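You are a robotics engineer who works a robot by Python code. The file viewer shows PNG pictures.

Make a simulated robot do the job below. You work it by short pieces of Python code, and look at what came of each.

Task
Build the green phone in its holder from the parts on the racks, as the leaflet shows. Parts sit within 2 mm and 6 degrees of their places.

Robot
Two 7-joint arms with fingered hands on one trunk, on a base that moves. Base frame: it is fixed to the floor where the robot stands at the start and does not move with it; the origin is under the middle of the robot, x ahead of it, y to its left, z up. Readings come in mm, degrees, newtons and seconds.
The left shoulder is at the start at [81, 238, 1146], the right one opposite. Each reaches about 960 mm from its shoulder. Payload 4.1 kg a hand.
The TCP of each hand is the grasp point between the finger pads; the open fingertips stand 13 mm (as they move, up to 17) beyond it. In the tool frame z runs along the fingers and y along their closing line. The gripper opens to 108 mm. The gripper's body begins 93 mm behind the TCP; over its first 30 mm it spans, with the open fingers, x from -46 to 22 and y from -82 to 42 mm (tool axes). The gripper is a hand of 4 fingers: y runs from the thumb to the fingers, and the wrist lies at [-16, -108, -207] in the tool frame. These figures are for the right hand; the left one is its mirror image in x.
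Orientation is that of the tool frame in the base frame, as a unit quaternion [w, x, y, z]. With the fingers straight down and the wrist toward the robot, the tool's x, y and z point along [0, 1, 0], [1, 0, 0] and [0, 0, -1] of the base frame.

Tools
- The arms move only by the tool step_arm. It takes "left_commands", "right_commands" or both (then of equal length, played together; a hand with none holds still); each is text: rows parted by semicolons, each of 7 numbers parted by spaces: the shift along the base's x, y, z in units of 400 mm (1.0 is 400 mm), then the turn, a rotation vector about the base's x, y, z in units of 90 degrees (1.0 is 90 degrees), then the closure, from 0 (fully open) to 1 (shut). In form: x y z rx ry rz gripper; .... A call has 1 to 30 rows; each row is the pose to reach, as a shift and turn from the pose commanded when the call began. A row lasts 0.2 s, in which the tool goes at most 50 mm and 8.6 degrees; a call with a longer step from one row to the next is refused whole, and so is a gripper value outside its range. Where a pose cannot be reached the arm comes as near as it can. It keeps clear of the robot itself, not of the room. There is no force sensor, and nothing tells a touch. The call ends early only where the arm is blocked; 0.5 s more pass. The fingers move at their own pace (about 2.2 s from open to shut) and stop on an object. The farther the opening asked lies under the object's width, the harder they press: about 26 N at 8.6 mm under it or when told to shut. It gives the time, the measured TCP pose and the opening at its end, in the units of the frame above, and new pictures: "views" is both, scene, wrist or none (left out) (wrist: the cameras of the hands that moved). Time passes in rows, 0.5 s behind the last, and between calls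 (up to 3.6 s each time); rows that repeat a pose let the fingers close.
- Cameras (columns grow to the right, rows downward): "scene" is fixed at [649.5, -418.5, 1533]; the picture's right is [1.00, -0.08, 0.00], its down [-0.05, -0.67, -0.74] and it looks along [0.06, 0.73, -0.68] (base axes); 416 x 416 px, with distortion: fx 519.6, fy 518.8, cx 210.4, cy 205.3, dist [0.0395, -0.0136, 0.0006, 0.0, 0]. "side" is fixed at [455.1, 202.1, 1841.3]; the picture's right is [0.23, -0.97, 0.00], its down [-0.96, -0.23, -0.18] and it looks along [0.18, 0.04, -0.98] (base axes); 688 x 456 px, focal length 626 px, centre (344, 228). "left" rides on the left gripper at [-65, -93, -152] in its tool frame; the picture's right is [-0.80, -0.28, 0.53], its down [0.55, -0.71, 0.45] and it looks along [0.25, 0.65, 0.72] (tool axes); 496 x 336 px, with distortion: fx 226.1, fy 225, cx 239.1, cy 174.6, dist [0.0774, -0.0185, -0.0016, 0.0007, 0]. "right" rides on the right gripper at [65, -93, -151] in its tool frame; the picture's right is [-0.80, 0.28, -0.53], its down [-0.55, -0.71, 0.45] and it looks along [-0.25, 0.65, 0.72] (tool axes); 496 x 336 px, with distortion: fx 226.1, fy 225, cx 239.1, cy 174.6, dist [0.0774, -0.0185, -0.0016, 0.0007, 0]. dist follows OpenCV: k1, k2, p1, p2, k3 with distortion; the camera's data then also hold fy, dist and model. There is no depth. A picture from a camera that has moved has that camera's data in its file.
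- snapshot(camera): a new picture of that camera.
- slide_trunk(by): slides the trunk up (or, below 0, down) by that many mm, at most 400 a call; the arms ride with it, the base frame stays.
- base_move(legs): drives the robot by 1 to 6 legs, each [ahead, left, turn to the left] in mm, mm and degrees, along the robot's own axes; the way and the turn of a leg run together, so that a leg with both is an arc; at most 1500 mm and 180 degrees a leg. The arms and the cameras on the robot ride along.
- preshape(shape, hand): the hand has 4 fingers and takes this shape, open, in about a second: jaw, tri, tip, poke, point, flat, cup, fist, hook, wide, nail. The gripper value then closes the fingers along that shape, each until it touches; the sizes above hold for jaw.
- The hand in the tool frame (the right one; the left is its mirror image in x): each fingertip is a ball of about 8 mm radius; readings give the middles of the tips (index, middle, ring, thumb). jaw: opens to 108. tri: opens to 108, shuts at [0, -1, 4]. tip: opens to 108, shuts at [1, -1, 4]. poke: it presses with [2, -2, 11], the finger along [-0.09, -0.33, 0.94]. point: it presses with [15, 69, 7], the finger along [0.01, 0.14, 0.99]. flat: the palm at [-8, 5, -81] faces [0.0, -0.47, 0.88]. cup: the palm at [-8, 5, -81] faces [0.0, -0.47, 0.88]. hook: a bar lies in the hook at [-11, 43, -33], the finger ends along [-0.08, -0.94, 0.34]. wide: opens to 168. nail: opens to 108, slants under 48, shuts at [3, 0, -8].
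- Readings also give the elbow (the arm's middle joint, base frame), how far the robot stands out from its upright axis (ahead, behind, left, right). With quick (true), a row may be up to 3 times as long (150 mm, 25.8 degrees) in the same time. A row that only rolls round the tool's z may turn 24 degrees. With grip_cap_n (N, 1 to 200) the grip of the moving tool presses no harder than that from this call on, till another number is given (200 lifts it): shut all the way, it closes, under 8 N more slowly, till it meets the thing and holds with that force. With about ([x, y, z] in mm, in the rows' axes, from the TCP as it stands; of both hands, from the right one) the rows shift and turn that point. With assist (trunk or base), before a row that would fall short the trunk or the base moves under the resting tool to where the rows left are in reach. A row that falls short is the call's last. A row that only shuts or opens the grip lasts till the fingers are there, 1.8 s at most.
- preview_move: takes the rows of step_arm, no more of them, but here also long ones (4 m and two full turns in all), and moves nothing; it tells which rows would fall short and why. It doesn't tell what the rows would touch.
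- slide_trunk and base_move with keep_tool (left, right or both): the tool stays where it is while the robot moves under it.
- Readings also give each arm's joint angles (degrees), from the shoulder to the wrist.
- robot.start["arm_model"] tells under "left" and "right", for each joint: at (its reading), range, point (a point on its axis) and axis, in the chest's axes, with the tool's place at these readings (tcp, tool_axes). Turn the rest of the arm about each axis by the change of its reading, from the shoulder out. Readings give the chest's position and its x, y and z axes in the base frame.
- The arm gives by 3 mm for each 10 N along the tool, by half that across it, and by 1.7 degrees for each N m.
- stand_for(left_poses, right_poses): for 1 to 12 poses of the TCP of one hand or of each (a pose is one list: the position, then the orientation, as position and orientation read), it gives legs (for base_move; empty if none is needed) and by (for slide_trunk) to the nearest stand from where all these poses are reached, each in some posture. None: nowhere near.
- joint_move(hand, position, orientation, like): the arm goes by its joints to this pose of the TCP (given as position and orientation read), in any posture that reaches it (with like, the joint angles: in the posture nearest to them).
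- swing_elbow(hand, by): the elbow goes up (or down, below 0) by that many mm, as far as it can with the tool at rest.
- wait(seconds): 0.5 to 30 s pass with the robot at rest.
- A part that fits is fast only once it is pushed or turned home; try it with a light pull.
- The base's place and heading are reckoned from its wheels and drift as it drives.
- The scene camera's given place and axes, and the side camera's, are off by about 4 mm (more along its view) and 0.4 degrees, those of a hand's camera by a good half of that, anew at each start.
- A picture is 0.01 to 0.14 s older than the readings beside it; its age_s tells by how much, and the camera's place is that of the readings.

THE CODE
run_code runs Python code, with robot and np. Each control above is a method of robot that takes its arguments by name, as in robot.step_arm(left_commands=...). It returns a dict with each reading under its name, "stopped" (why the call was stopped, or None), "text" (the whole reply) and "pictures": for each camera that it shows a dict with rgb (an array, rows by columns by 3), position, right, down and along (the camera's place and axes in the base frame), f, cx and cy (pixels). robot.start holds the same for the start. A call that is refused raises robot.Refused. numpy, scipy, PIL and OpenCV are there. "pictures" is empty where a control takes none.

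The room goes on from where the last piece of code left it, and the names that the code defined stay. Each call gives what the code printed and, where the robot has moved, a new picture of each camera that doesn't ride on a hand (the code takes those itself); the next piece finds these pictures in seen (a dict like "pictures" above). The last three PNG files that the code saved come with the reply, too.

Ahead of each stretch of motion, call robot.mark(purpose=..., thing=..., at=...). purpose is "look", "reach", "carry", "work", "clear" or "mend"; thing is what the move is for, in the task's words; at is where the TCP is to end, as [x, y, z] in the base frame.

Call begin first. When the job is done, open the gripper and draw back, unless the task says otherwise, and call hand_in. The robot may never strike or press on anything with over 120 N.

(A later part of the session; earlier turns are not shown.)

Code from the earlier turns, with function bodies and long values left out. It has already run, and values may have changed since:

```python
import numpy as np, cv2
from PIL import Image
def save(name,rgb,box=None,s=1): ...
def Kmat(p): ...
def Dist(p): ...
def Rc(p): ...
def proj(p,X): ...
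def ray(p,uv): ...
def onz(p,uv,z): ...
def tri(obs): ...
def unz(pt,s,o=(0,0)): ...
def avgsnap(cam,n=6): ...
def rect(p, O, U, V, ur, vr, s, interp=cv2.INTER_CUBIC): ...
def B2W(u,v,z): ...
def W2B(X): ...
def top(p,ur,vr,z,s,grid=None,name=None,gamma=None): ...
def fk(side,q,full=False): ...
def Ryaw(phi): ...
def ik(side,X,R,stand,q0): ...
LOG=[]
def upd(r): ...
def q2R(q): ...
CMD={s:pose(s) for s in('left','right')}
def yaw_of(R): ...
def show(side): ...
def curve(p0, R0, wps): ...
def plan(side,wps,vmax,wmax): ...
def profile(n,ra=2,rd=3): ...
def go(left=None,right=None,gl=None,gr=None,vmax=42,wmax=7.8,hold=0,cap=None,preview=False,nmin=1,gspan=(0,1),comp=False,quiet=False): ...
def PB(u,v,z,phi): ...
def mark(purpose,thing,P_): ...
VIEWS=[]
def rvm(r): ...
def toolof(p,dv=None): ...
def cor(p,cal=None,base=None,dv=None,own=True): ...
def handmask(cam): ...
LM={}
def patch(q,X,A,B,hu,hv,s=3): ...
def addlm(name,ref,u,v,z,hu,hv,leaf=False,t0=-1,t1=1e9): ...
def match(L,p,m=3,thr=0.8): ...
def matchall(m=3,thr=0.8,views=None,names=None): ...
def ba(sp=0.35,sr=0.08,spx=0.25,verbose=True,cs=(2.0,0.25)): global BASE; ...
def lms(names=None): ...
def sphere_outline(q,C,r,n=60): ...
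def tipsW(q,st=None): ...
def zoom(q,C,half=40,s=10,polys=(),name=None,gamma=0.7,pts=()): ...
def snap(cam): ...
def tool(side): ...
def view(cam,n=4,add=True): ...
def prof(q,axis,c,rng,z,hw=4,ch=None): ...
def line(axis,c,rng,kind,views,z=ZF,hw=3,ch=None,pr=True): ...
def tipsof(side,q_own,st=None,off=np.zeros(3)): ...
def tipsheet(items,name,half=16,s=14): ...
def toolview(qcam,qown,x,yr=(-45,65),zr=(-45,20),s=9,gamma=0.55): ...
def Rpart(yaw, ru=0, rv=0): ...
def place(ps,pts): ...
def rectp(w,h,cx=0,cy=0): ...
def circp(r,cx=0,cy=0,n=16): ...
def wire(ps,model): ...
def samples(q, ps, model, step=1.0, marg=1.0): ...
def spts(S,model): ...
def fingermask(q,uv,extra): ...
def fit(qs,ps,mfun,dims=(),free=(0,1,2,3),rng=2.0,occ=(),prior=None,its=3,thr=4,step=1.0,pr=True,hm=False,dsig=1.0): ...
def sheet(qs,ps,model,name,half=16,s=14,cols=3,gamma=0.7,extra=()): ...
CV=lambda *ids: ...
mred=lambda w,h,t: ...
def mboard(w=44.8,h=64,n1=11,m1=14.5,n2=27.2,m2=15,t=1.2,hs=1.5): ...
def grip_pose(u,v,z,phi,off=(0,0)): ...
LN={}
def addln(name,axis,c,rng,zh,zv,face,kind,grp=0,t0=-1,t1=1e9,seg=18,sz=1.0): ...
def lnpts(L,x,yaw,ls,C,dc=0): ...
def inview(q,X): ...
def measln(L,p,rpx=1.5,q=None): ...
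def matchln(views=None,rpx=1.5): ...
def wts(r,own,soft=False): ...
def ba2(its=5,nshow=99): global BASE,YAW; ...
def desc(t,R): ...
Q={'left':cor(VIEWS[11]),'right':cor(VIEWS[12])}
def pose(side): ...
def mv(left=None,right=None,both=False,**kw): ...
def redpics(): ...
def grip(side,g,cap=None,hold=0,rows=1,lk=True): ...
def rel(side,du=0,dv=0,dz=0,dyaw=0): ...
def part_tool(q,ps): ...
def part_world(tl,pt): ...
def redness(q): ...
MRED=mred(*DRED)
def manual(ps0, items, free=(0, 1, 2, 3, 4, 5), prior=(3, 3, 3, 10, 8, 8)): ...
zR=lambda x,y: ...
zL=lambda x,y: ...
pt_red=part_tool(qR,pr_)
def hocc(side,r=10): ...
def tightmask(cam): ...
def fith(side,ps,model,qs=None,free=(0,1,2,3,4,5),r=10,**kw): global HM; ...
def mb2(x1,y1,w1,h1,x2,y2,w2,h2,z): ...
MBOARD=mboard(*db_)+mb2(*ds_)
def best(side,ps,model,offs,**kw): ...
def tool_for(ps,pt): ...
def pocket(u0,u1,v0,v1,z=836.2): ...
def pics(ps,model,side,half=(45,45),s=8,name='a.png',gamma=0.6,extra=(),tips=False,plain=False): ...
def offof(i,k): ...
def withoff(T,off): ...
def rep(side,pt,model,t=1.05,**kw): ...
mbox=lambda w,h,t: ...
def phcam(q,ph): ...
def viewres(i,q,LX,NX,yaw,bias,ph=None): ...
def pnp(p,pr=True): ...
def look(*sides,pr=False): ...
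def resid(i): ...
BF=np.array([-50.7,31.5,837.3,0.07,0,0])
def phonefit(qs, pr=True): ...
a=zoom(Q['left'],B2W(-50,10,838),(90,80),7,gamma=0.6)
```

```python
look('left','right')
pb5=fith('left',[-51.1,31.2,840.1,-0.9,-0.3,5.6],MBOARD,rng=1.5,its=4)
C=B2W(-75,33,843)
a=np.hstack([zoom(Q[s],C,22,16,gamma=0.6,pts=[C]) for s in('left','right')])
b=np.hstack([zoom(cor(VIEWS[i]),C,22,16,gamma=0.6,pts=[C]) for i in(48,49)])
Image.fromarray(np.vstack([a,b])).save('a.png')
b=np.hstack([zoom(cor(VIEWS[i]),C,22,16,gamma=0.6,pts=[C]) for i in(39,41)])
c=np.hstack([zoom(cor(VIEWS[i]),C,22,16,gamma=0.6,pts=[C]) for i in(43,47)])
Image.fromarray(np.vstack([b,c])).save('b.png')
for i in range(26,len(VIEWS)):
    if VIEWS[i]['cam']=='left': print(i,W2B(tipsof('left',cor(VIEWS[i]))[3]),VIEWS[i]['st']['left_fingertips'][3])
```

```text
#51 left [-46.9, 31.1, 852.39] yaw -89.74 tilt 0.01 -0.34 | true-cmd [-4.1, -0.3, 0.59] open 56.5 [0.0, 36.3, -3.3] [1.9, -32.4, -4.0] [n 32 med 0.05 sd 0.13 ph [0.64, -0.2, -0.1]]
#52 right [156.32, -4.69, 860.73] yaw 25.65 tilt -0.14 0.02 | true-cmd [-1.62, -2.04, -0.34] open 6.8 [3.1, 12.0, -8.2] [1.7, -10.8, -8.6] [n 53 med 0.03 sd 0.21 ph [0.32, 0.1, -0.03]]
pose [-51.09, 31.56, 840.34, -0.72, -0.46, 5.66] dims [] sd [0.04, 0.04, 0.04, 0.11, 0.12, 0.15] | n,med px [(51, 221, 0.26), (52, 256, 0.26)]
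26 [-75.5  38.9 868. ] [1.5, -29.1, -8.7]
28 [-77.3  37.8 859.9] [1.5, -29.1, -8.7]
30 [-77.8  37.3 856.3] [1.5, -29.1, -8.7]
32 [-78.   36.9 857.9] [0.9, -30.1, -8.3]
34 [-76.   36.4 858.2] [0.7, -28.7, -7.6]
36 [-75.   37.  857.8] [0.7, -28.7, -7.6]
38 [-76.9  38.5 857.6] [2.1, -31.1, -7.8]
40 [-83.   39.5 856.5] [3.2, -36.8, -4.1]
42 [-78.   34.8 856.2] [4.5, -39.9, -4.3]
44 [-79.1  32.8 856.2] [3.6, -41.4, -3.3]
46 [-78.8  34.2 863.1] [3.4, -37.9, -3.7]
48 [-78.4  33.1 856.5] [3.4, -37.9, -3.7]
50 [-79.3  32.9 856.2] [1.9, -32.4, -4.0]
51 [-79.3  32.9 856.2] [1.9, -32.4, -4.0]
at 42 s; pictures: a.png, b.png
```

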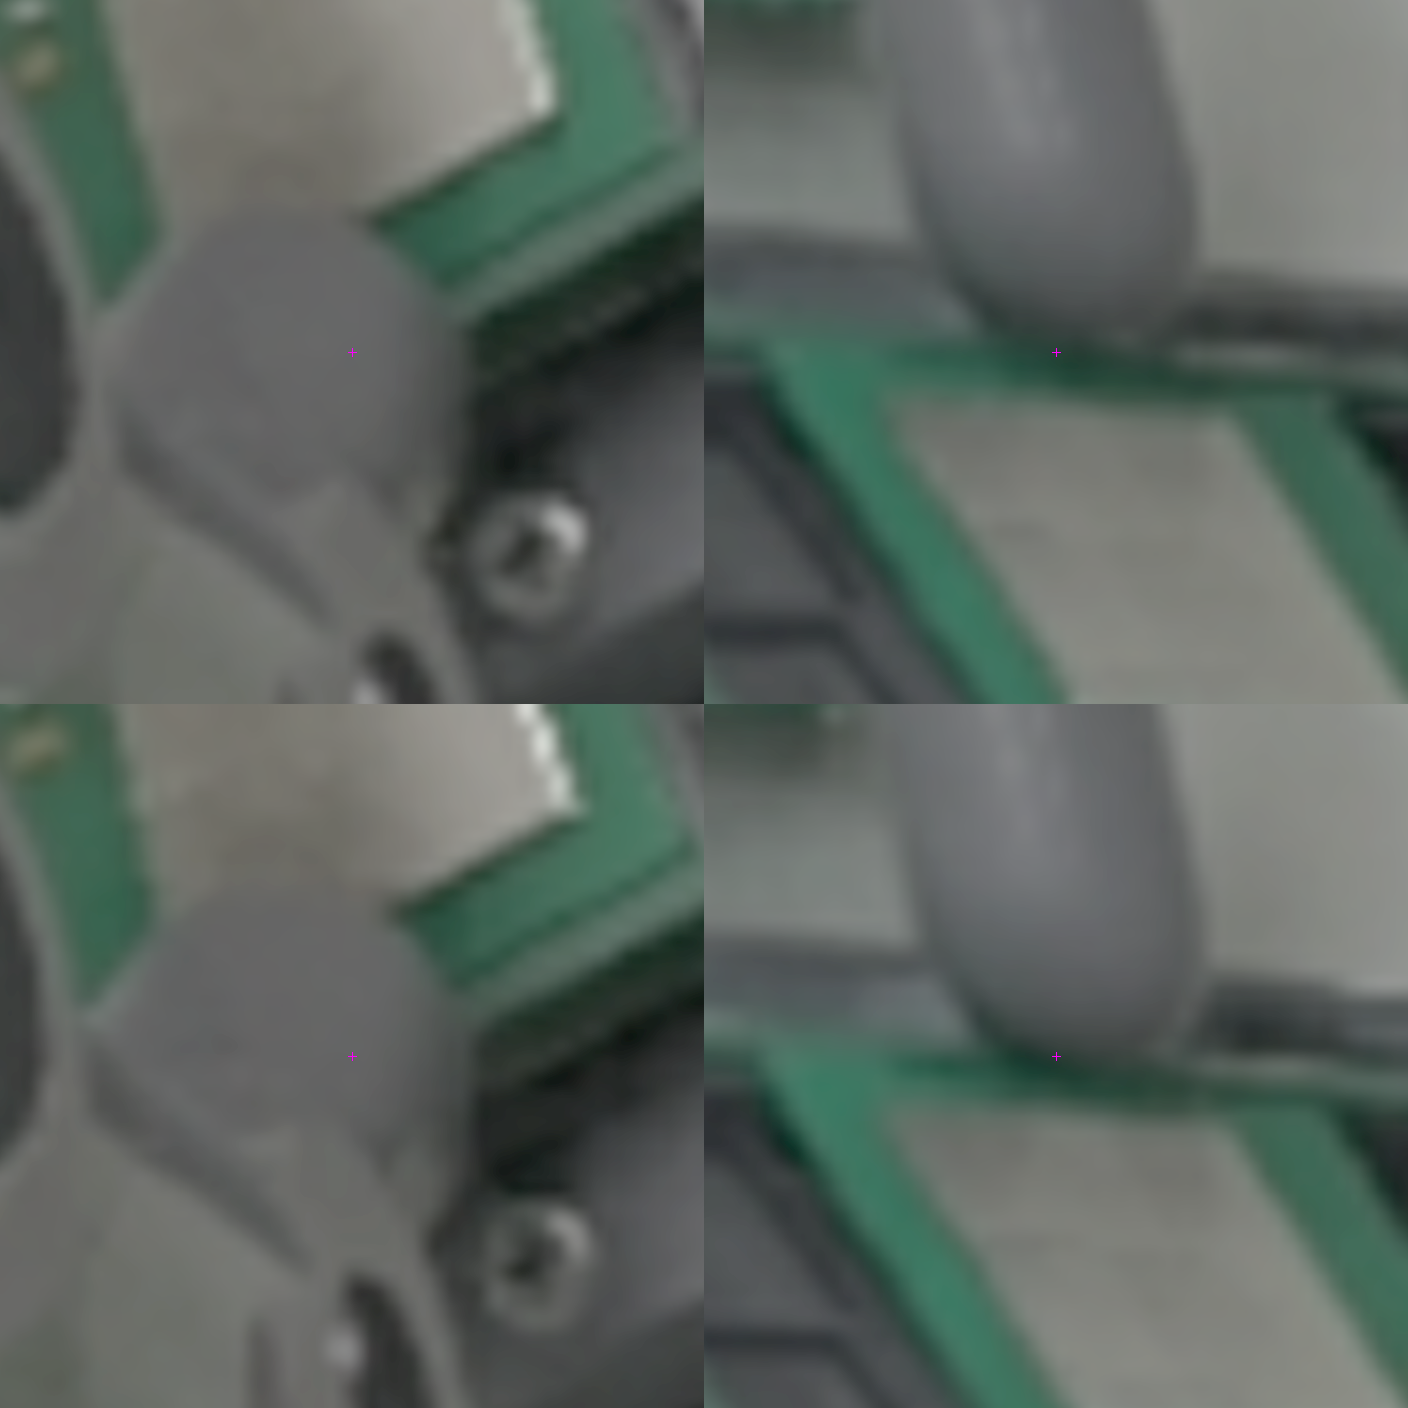

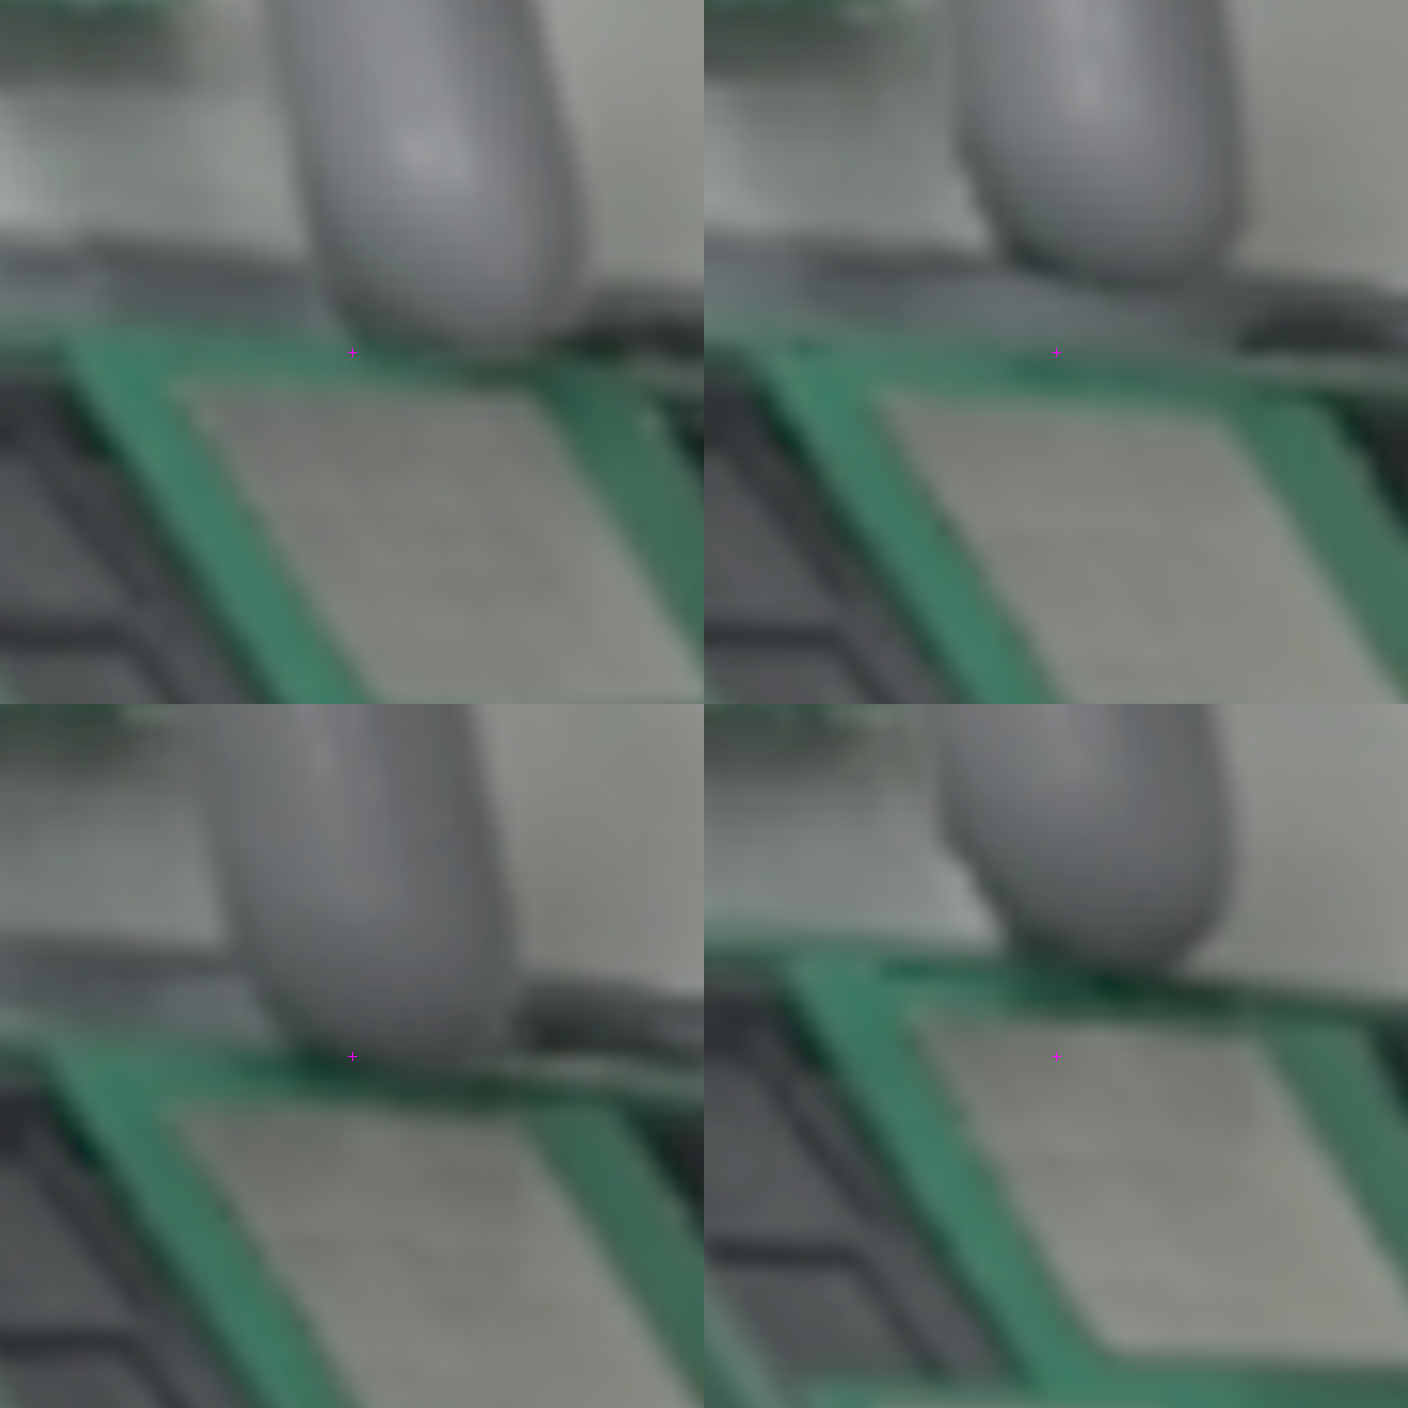

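```python
mv(left=[rel('left',-6,0,0.3)],comp=False,vmax=3,both=True)
print(W2B(tipsof('left',Q['left'])[[0,3]]))
pb5=fith('left',[-51.1,31.2,840.1,-0.9,-0.3,5.6],MBOARD,rng=1.5,its=4)
a=np.hstack([zoom(Q[s],C,22,16,gamma=0.6,pts=[C]) for s in('left','right')]); Image.fromarray(a).save('a.png')
```

```text
#53 left [-52.35, 29.62, 852.21] yaw -89.88 tilt 0.02 -0.52 | true-cmd [-3.55, -1.78, 0.11] open 56.3 [0.0, 36.3, -3.3] [3.5, -37.4, -4.5] [n 36 med 0.07 sd 0.14 ph [0.49, -0.3, -0.0]]
#54 right [156.32, -4.59, 860.65] yaw 25.66 tilt -0.14 0.06 | true-cmd [-1.61, -1.93, -0.42] open 6.8 [3.1, 12.0, -8.2] [1.7, -10.8, -8.6] [n 58 med 0.03 sd 0.19 ph [0.38, -0.08, 0.1]]
[[-16.1  29.7 855.8]
 [-89.8  33.  856.4]]
pose [-51.13, 31.44, 840.11, -0.59, -0.16, 5.46] dims [] sd [0.03, 0.04, 0.04, 0.11, 0.13, 0.13] | n,med px [(53, 232, 0.25), (54, 245, 0.25)]
at 43 s; pictures: scene, side, a.png
```

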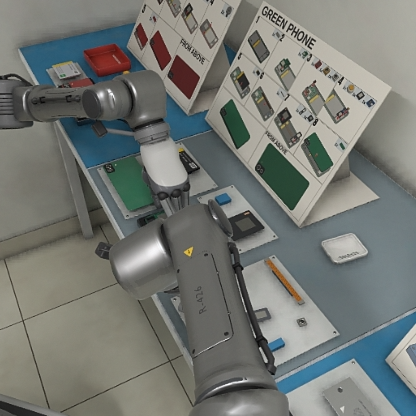

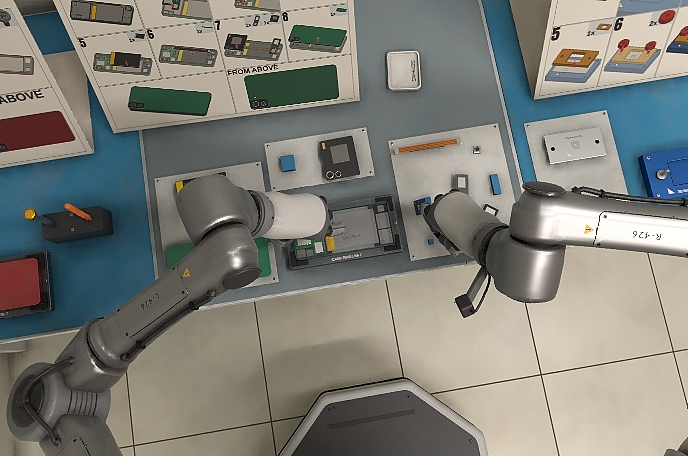

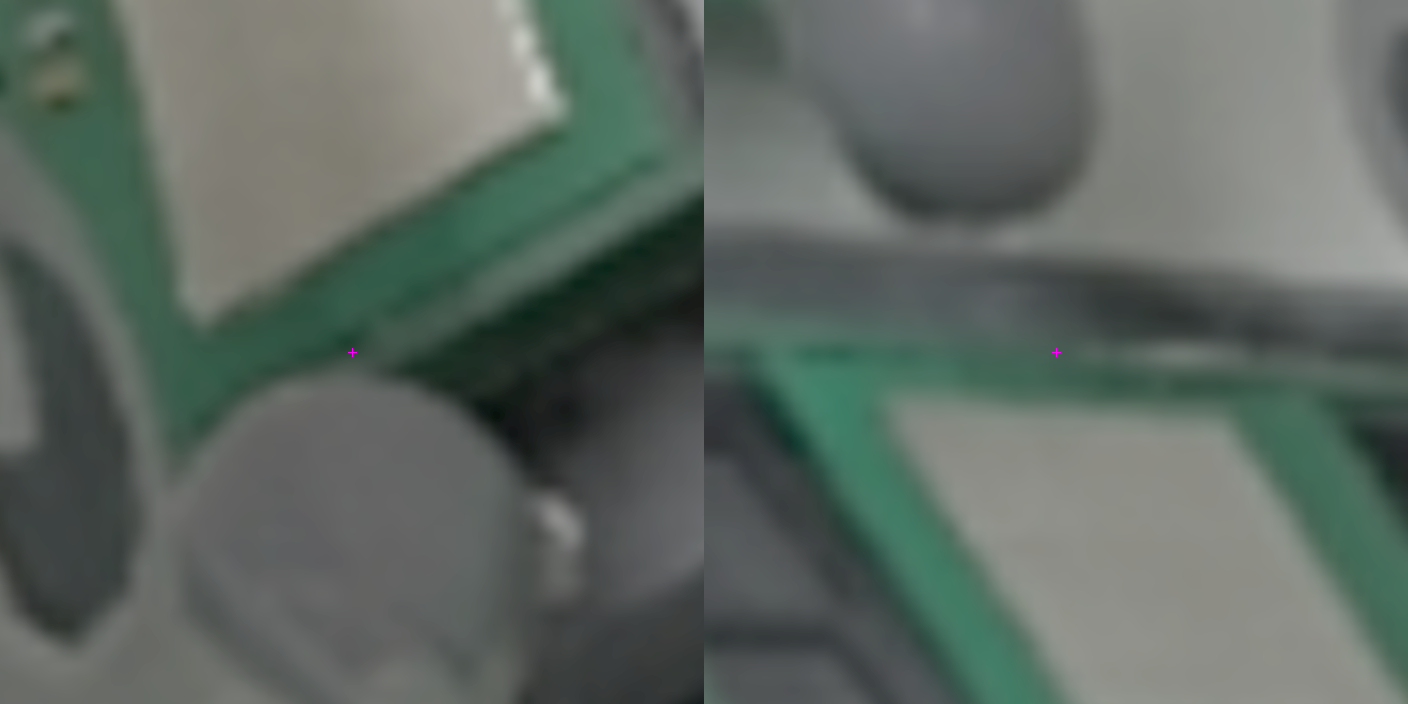

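```python
mark('mend','main board',PB(-37.2,29,857,-90))
mv(left=[PB(-52,29.5,859,-90),PB(-42,29,860.5,-90),PB(-37.2,29,857,-90)],vmax=5,both=True)
print(W2B(tipsof('left',Q['left'])[[0,3]]))
a=np.hstack([zoom(Q[s],C,22,16,gamma=0.6,pts=[C]) for s in('left','right')]); Image.fromarray(a).save('a.png')
```

```text
#55 left [-36.52, 28.42, 858.54] yaw -89.91 tilt 0.18 0.15 | true-cmd [-2.87, -2.36, 1.65] open 56.3 [0.0, 36.3, -3.3] [3.5, -37.4, -4.5] [n 33 med 0.07 sd 0.12 ph [0.43, -0.28, 0.0]]
#56 right [156.32, -4.65, 860.74] yaw 25.65 tilt -0.14 0.04 | true-cmd [-1.62, -1.99, -0.33] open 5.0 [2.0, 12.6, -7.2] [2.9, -8.8, -9.4] [n 55 med 0.03 sd 0.20 ph [0.39, -0.06, 0.09]]
[[ -0.2  28.5 861.7]
 [-73.9  31.8 863.2]]
at 45 s; pictures: scene, side, a.png
```

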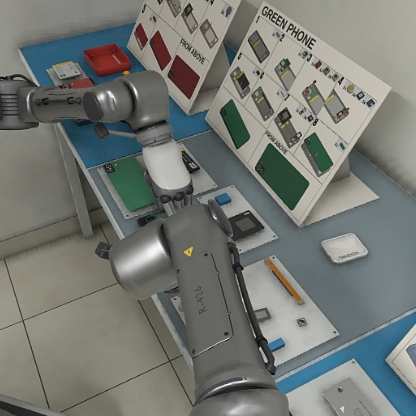

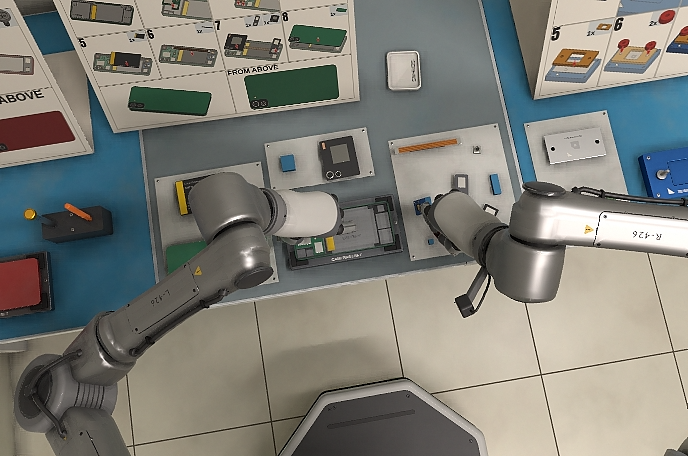

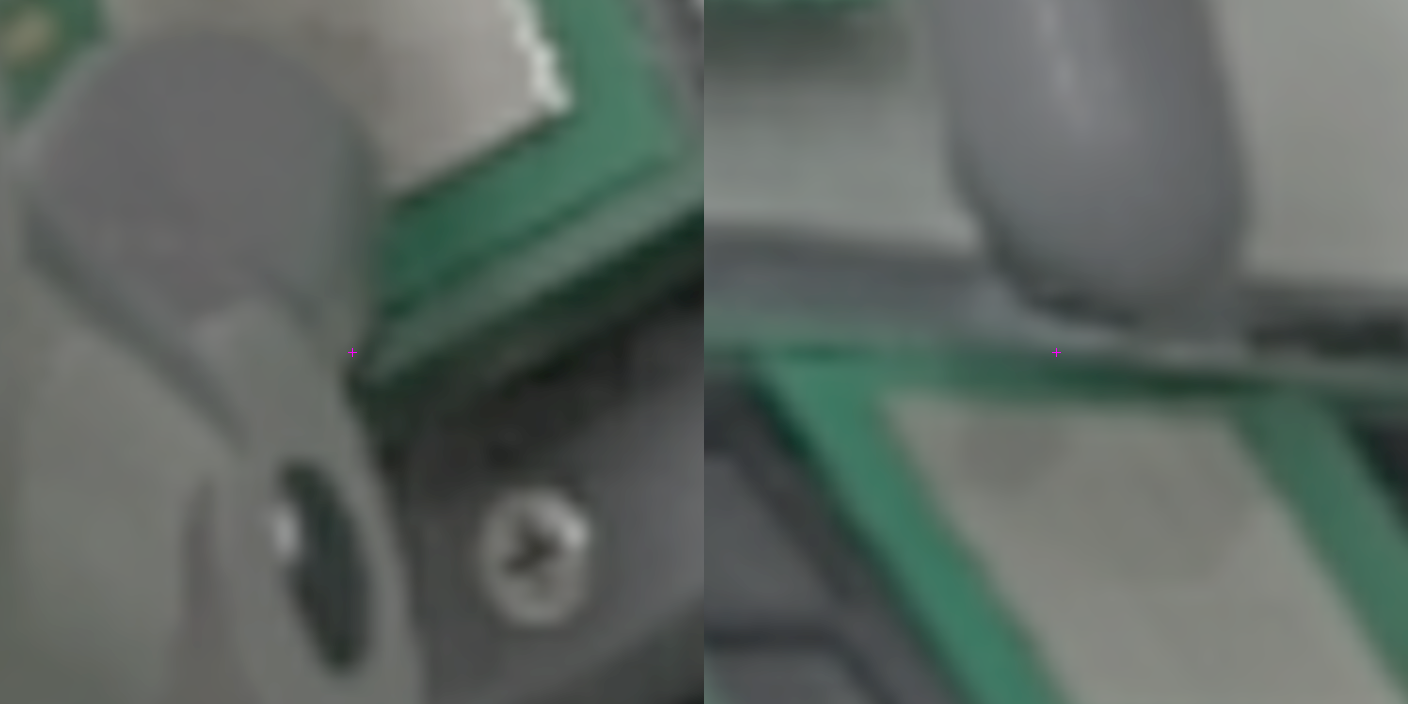

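```python
pr_=part_world(Q['right']['tool'],pt_red)
a=np.hstack([zoom(cor(VIEWS[i]),B2W(*pr_[:3]),18,13,gamma=0.5) for i in(19,54,56)])
b=np.hstack([zoom(cor(VIEWS[i]),B2W(*pr_[:3]),18,13,gamma=0.5) for i in(42,53,55)])
Image.fromarray(np.vstack([a,b])).save('a.png')
```

```text
at 45 s; pictures: a.png
```

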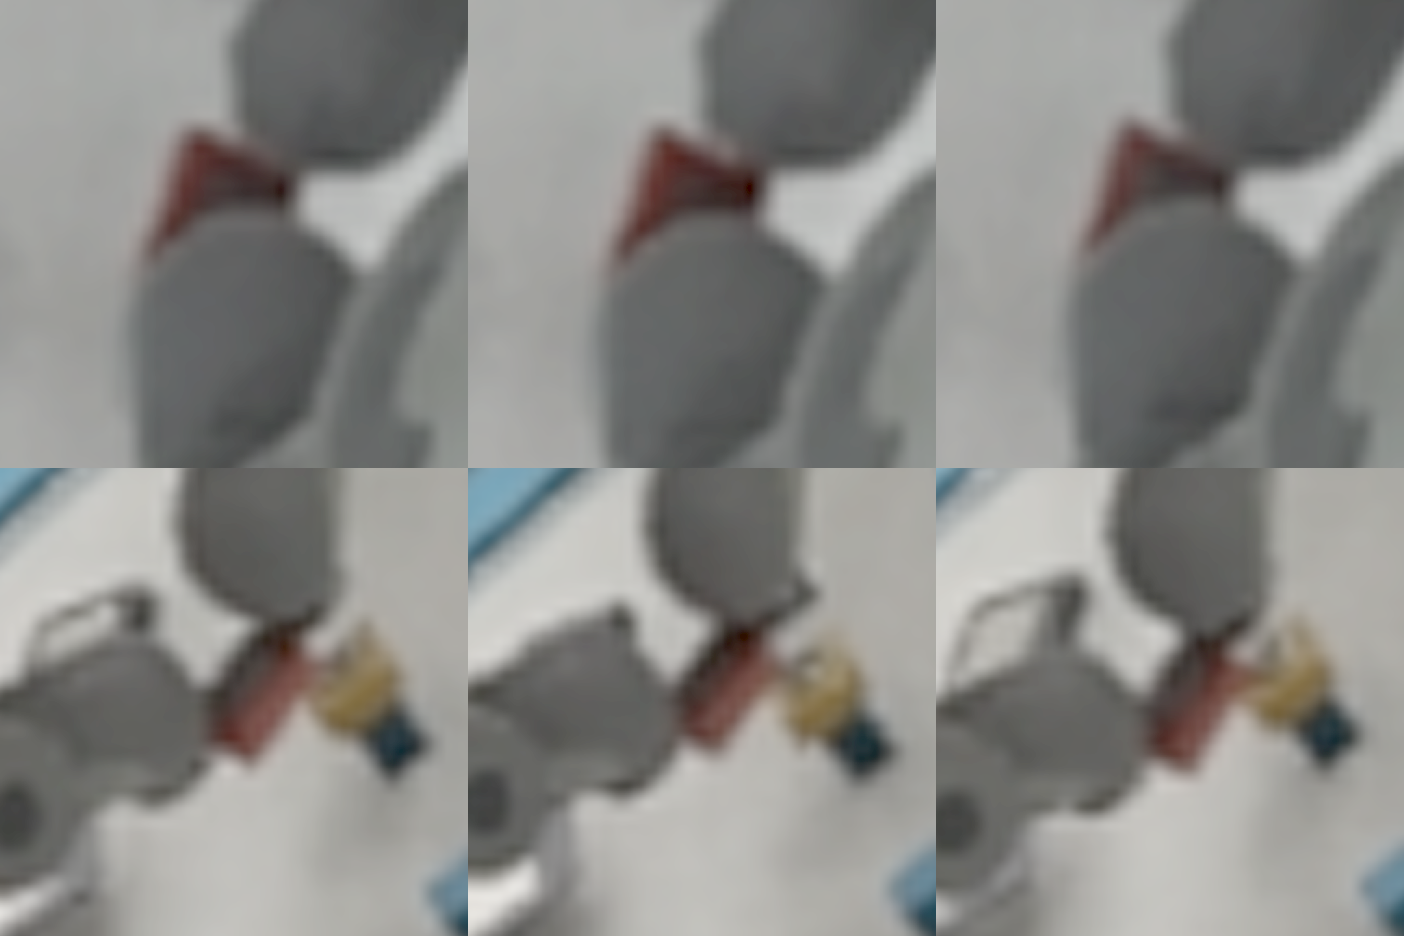

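```python
mark('mend','main board',PB(-31,28.5,852.3,-90))
mv(left=[PB(-37.3,28.5,853.2,-90),PB(-36.5,28.5,852.5,-90),PB(-31,28.5,852.3,-90)],vmax=2,both=True)
print(W2B(tipsof('left',Q['left'])[[0,3]]))
r_=best('left',BF,MBOARD,[(0,0,0),(0,0,1.5,0,0,2),(-0.4,0,2.8,-0.6,0,5.5)],rng=2,its=4)
pb5=r_[0]
pics(pb5,MBOARD,'left',plain=True,half=(45,40))
```

```text
#57 left [-31.88, 30.26, 853.59] yaw -89.84 tilt 0.27 0.42 | true-cmd [-3.74, -0.61, 2.94] open 56.7 [0.0, 36.3, -3.3] [3.3, -37.6, -3.7] [n 33 med 0.08 sd 0.12 ph [0.33, -0.34, 0.0]]
#58 right [156.43, -4.57, 860.5] yaw 25.66 tilt -0.16 0.06 | true-cmd [-1.5, -1.92, -0.57] open 3.3 [3.0, 13.0, -6.4] [2.9, -8.8, -9.4] [n 56 med 0.04 sd 0.21 ph [0.43, -0.07, 0.1]]
[[  4.4  30.3 856.6]
 [-69.5  33.4 857.6]]
pose [-50.44, 31.96, 839.03, -1.78, -0.83, 4.66] dims [] sd [0.04, 0.05, 0.05, 0.12, 0.15, 0.16] | n,med px [(57, 212, 0.3), (58, 237, 0.43)]
pose [-50.88, 31.58, 839.91, -0.95, -0.2, 5.76] dims [] sd [0.04, 0.04, 0.05, 0.1, 0.12, 0.15] | n,med px [(57, 212, 0.29), (58, 268, 0.32)]
pose [-50.89, 31.57, 839.92, -0.92, -0.24, 5.77] dims [] sd [0.04, 0.04, 0.05, 0.1, 0.12, 0.15] | n,med px [(57, 212, 0.29), (58, 267, 0.31)]
at 47 s; pictures: scene, side, a.png
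```

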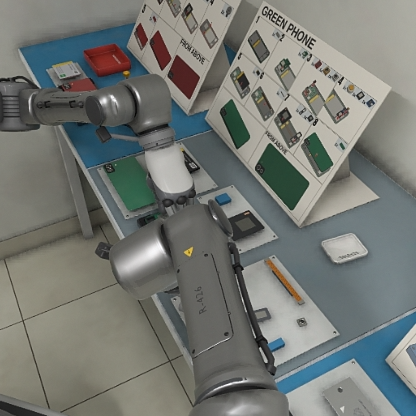

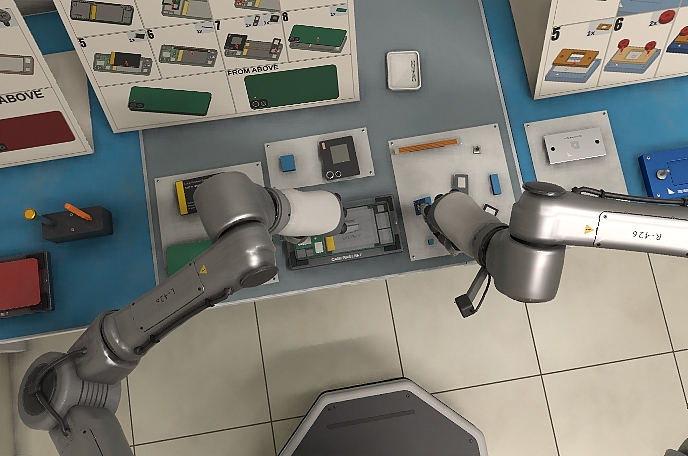

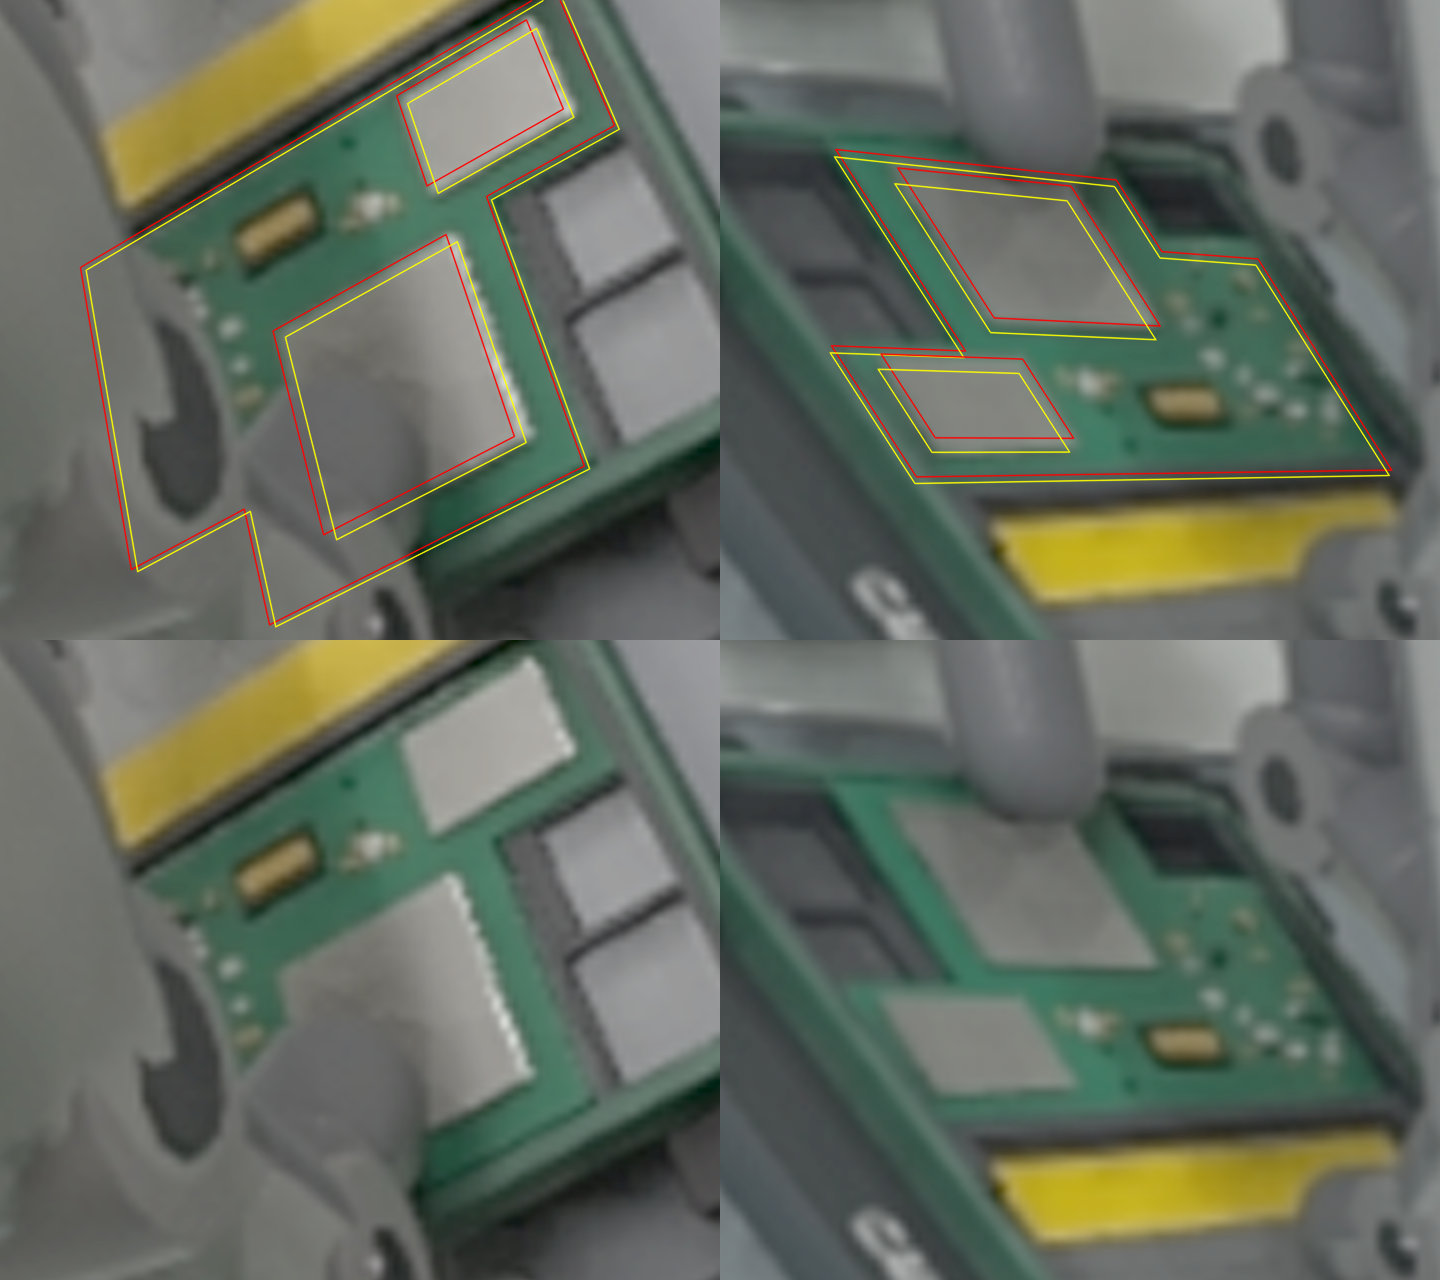

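```python
a=np.hstack([zoom(cor(VIEWS[i]),B2W(*pr_[:3]),18,13,gamma=0.5) for i in(54,56,58)])
b=np.hstack([zoom(cor(VIEWS[i]),B2W(*pr_[:3]),18,13,gamma=0.5) for i in(53,55,57)])
Image.fromarray(np.vstack([a,b])).save('a.png')
pb5=r_[2]
print(W2B(place(pb5,[(x,y,-1.05) for x,y in MBOARD[0][0]])).round(2).tolist())
pics(pb5,MBOARD,'left',half=(48,45),name='b.png',gamma=0.5)
```

```text
[[-46.33, -0.74, 838.54], [-29.03, -1.02, 836.79], [-28.02, 63.41, 836.42], [-62.03, 63.97, 839.85], [-62.25, 49.63, 839.93], [-73.2, 49.81, 841.04], [-73.75, 14.72, 841.24], [-46.09, 14.27, 838.45]]
at 47 s; pictures: a.png, b.png
```

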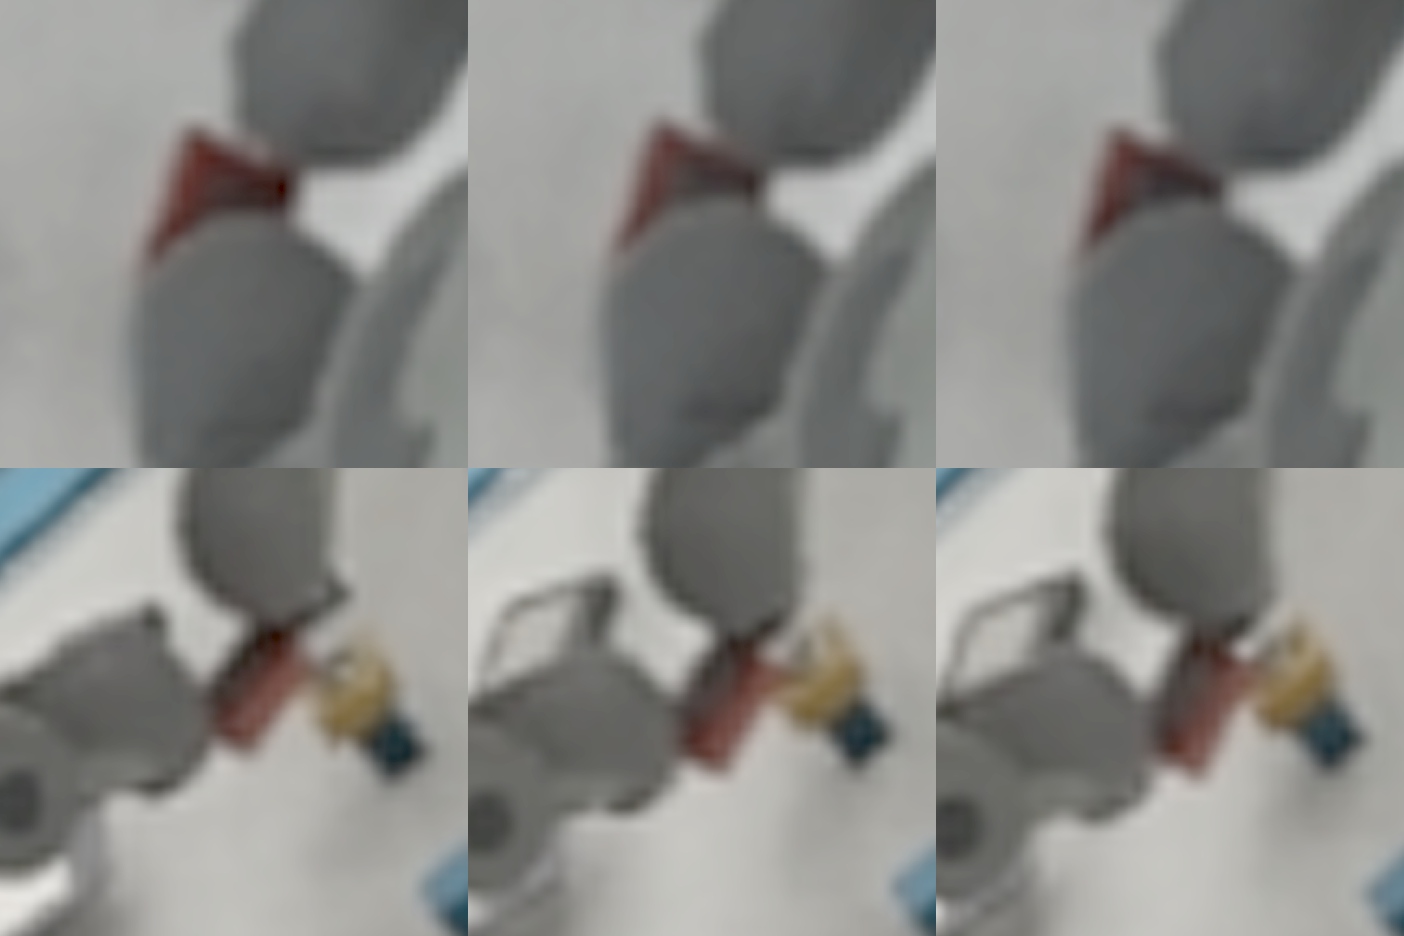

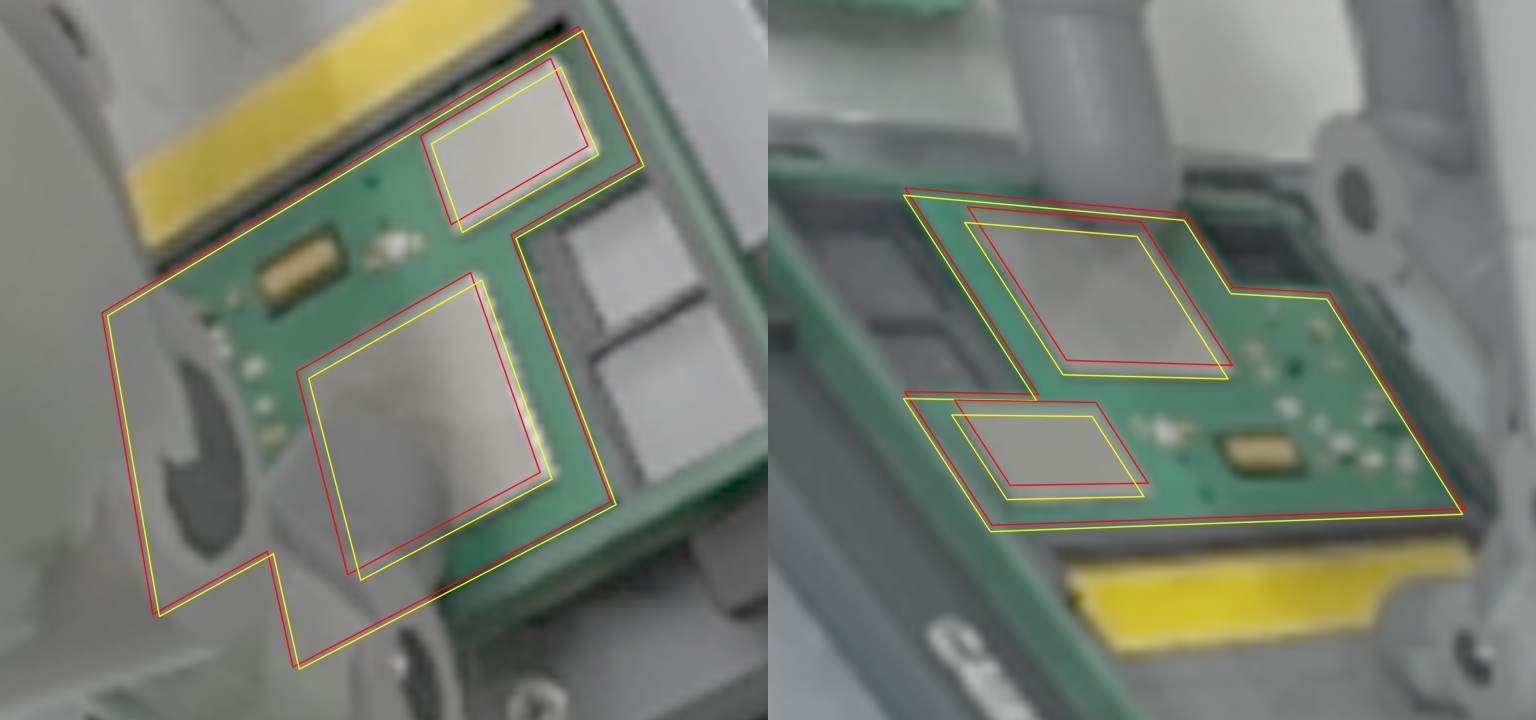

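```python
mark('mend','main board',PB(-29,26.5,853,-90))
mv(left=[rel('left',3.0,-4,0.3)],right=[rel('right',6,-4,-27)],comp=False,vmax=6,nmin=5)
print(W2B(tipsof('left',Q['left'])[[0,3]]))
r_=best('left',BF,MBOARD,[(0,0,0),(0,0,1.5,0,0,2),(-0.2,0,2.6,-0.6,0,5.5)],rng=2,its=4)
pb5=r_[0]
pics(pb5,MBOARD,'left',plain=True,half=(45,40))
```

```text
#59 left [-28.29, 25.73, 851.62] yaw -89.88 tilt 0.21 0.14 | true-cmd [-3.15, -1.14, 0.67] open 57.0 [0.0, 36.3, -3.3] [3.3, -37.6, -3.7] [n 25 med 0.09 sd 0.13 ph [0.25, -0.45, 0.1]]
#60 right [161.49, -8.32, 833.85] yaw 25.62 tilt -0.12 -0.02 | true-cmd [-2.45, -1.67, -0.22] open 5.0 [2.9, 12.3, -8.0] [2.0, -9.6, -8.0] [n 53 med 0.06 sd 0.21 ph [0.4, -0.01, -0.03]]
[[  8.   25.8 854.8]
 [-65.9  28.9 855.4]]
pose [-50.26, 31.35, 836.78, 0.66, -0.34, -0.29] dims [] sd [0.03, 0.05, 0.04, 0.11, 0.1, 0.14] | n,med px [(59, 153, 0.19), (60, 275, 0.31)]
pose [-50.27, 31.33, 836.83, 0.69, -0.41, -0.1] dims [] sd [0.03, 0.05, 0.04, 0.11, 0.1, 0.15] | n,med px [(59, 156, 0.2), (60, 272, 0.31)]
pose [-50.28, 31.35, 836.95, 0.5, -0.59, 0.12] dims [] sd [0.03, 0.06, 0.05, 0.12, 0.11, 0.17] | n,med px [(59, 164, 0.22), (60, 252, 0.33)]
at 50 s; pictures: scene, side, a.png
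```

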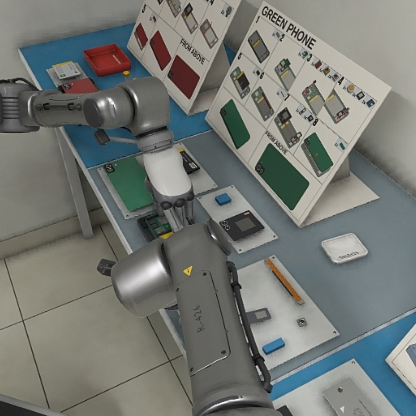

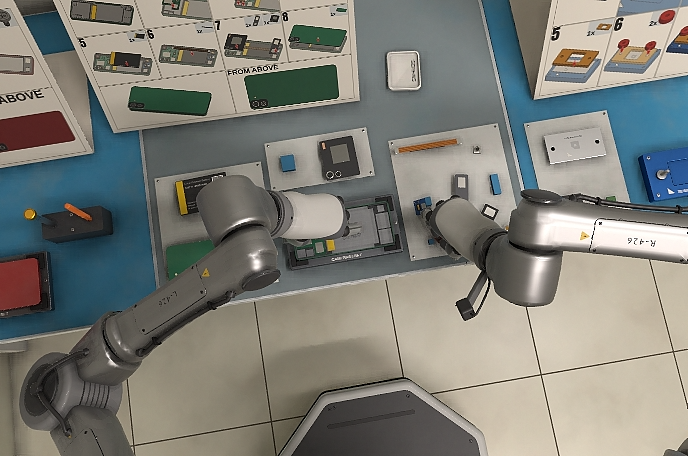

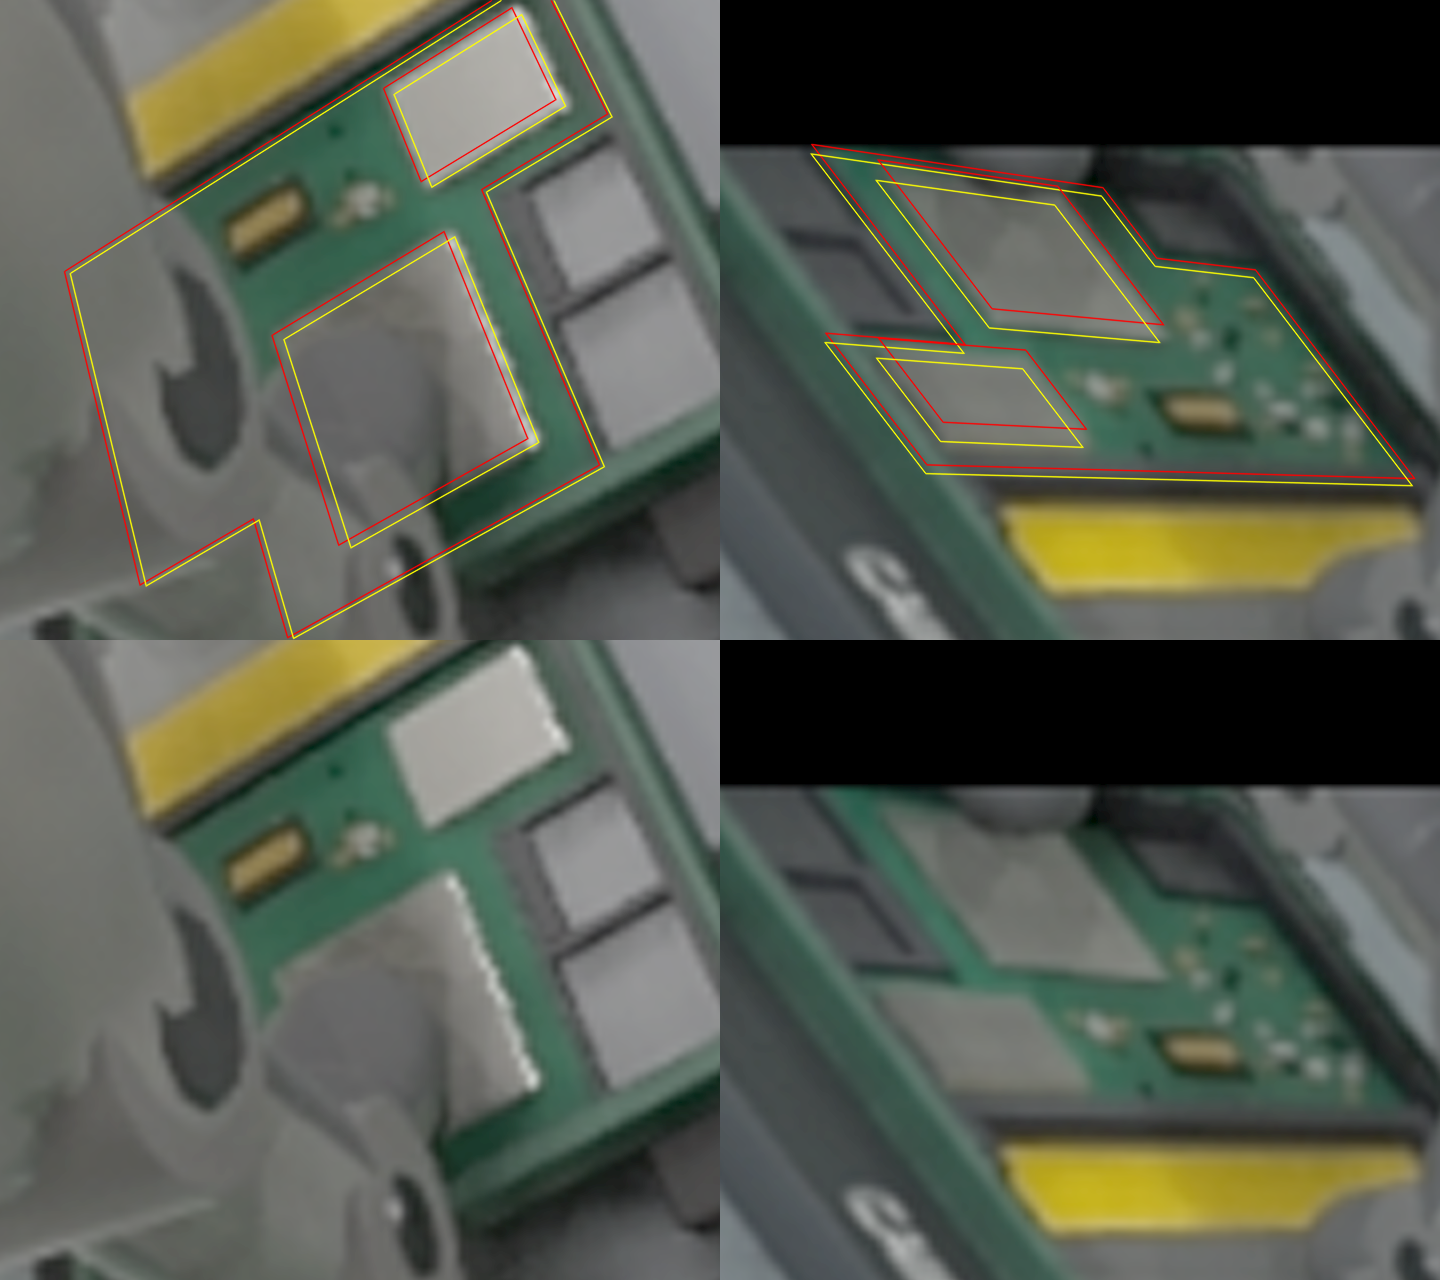

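```python
for n in('brdR','linF','redR','goldR','redN','silF'): LN[n]['t1']=24
LM['ribA']['t1']=24; LM['ribC']['t1']=24
PHc=np.array([0.4,-0.15,0.05])
RT=grip_pose(-68.7,57.3,862,-3,(1.5,3.0))
mark('carry','red front camera',RT)
mv(left=[PB(-32,27,866,-90),PB(-110,75,878,-90),PB(-180,130,866,-90)],right=[PB(158,-6,852,24),PB(100,15,872,17),PB(-40,48,874,0),RT],vmax=26)
pr_=part_world(Q['right']['tool'],pt_red); print(pr_)
pics(pr_,MRED,'right',half=(16,14),s=22,plain=True,gamma=0.5)
save('b.png',Q['left']['rgb'],None,2.5)
save('c.png',Q['right']['rgb'],None,2.5)
```

```text
#61 left [-181.73, 130.66, 864.78] yaw -89.92 tilt -0.09 -0.24 | true-cmd [-4.88, -0.48, -0.54] open 57.0 [0.0, 36.3, -3.3] [3.3, -37.6, -3.7] [n 38 med 0.11 sd 0.16 ph [0.72, -0.15, 0.1]]
#62 right [-69.0, 52.84, 861.38] yaw -2.83 tilt 0.14 -0.25 | true-cmd [-4.09, -3.05, -0.84] open 5.0 [2.9, 12.3, -8.0] [2.0, -9.6, -8.0] [n 47 med 0.05 sd 0.18 ph [0.4, -0.15, 0.05]]
[-70.   57.5 857.3   4.    4.7   9.4]
at 53 s; pictures: scene, side, a.png, b.png, c.png
```

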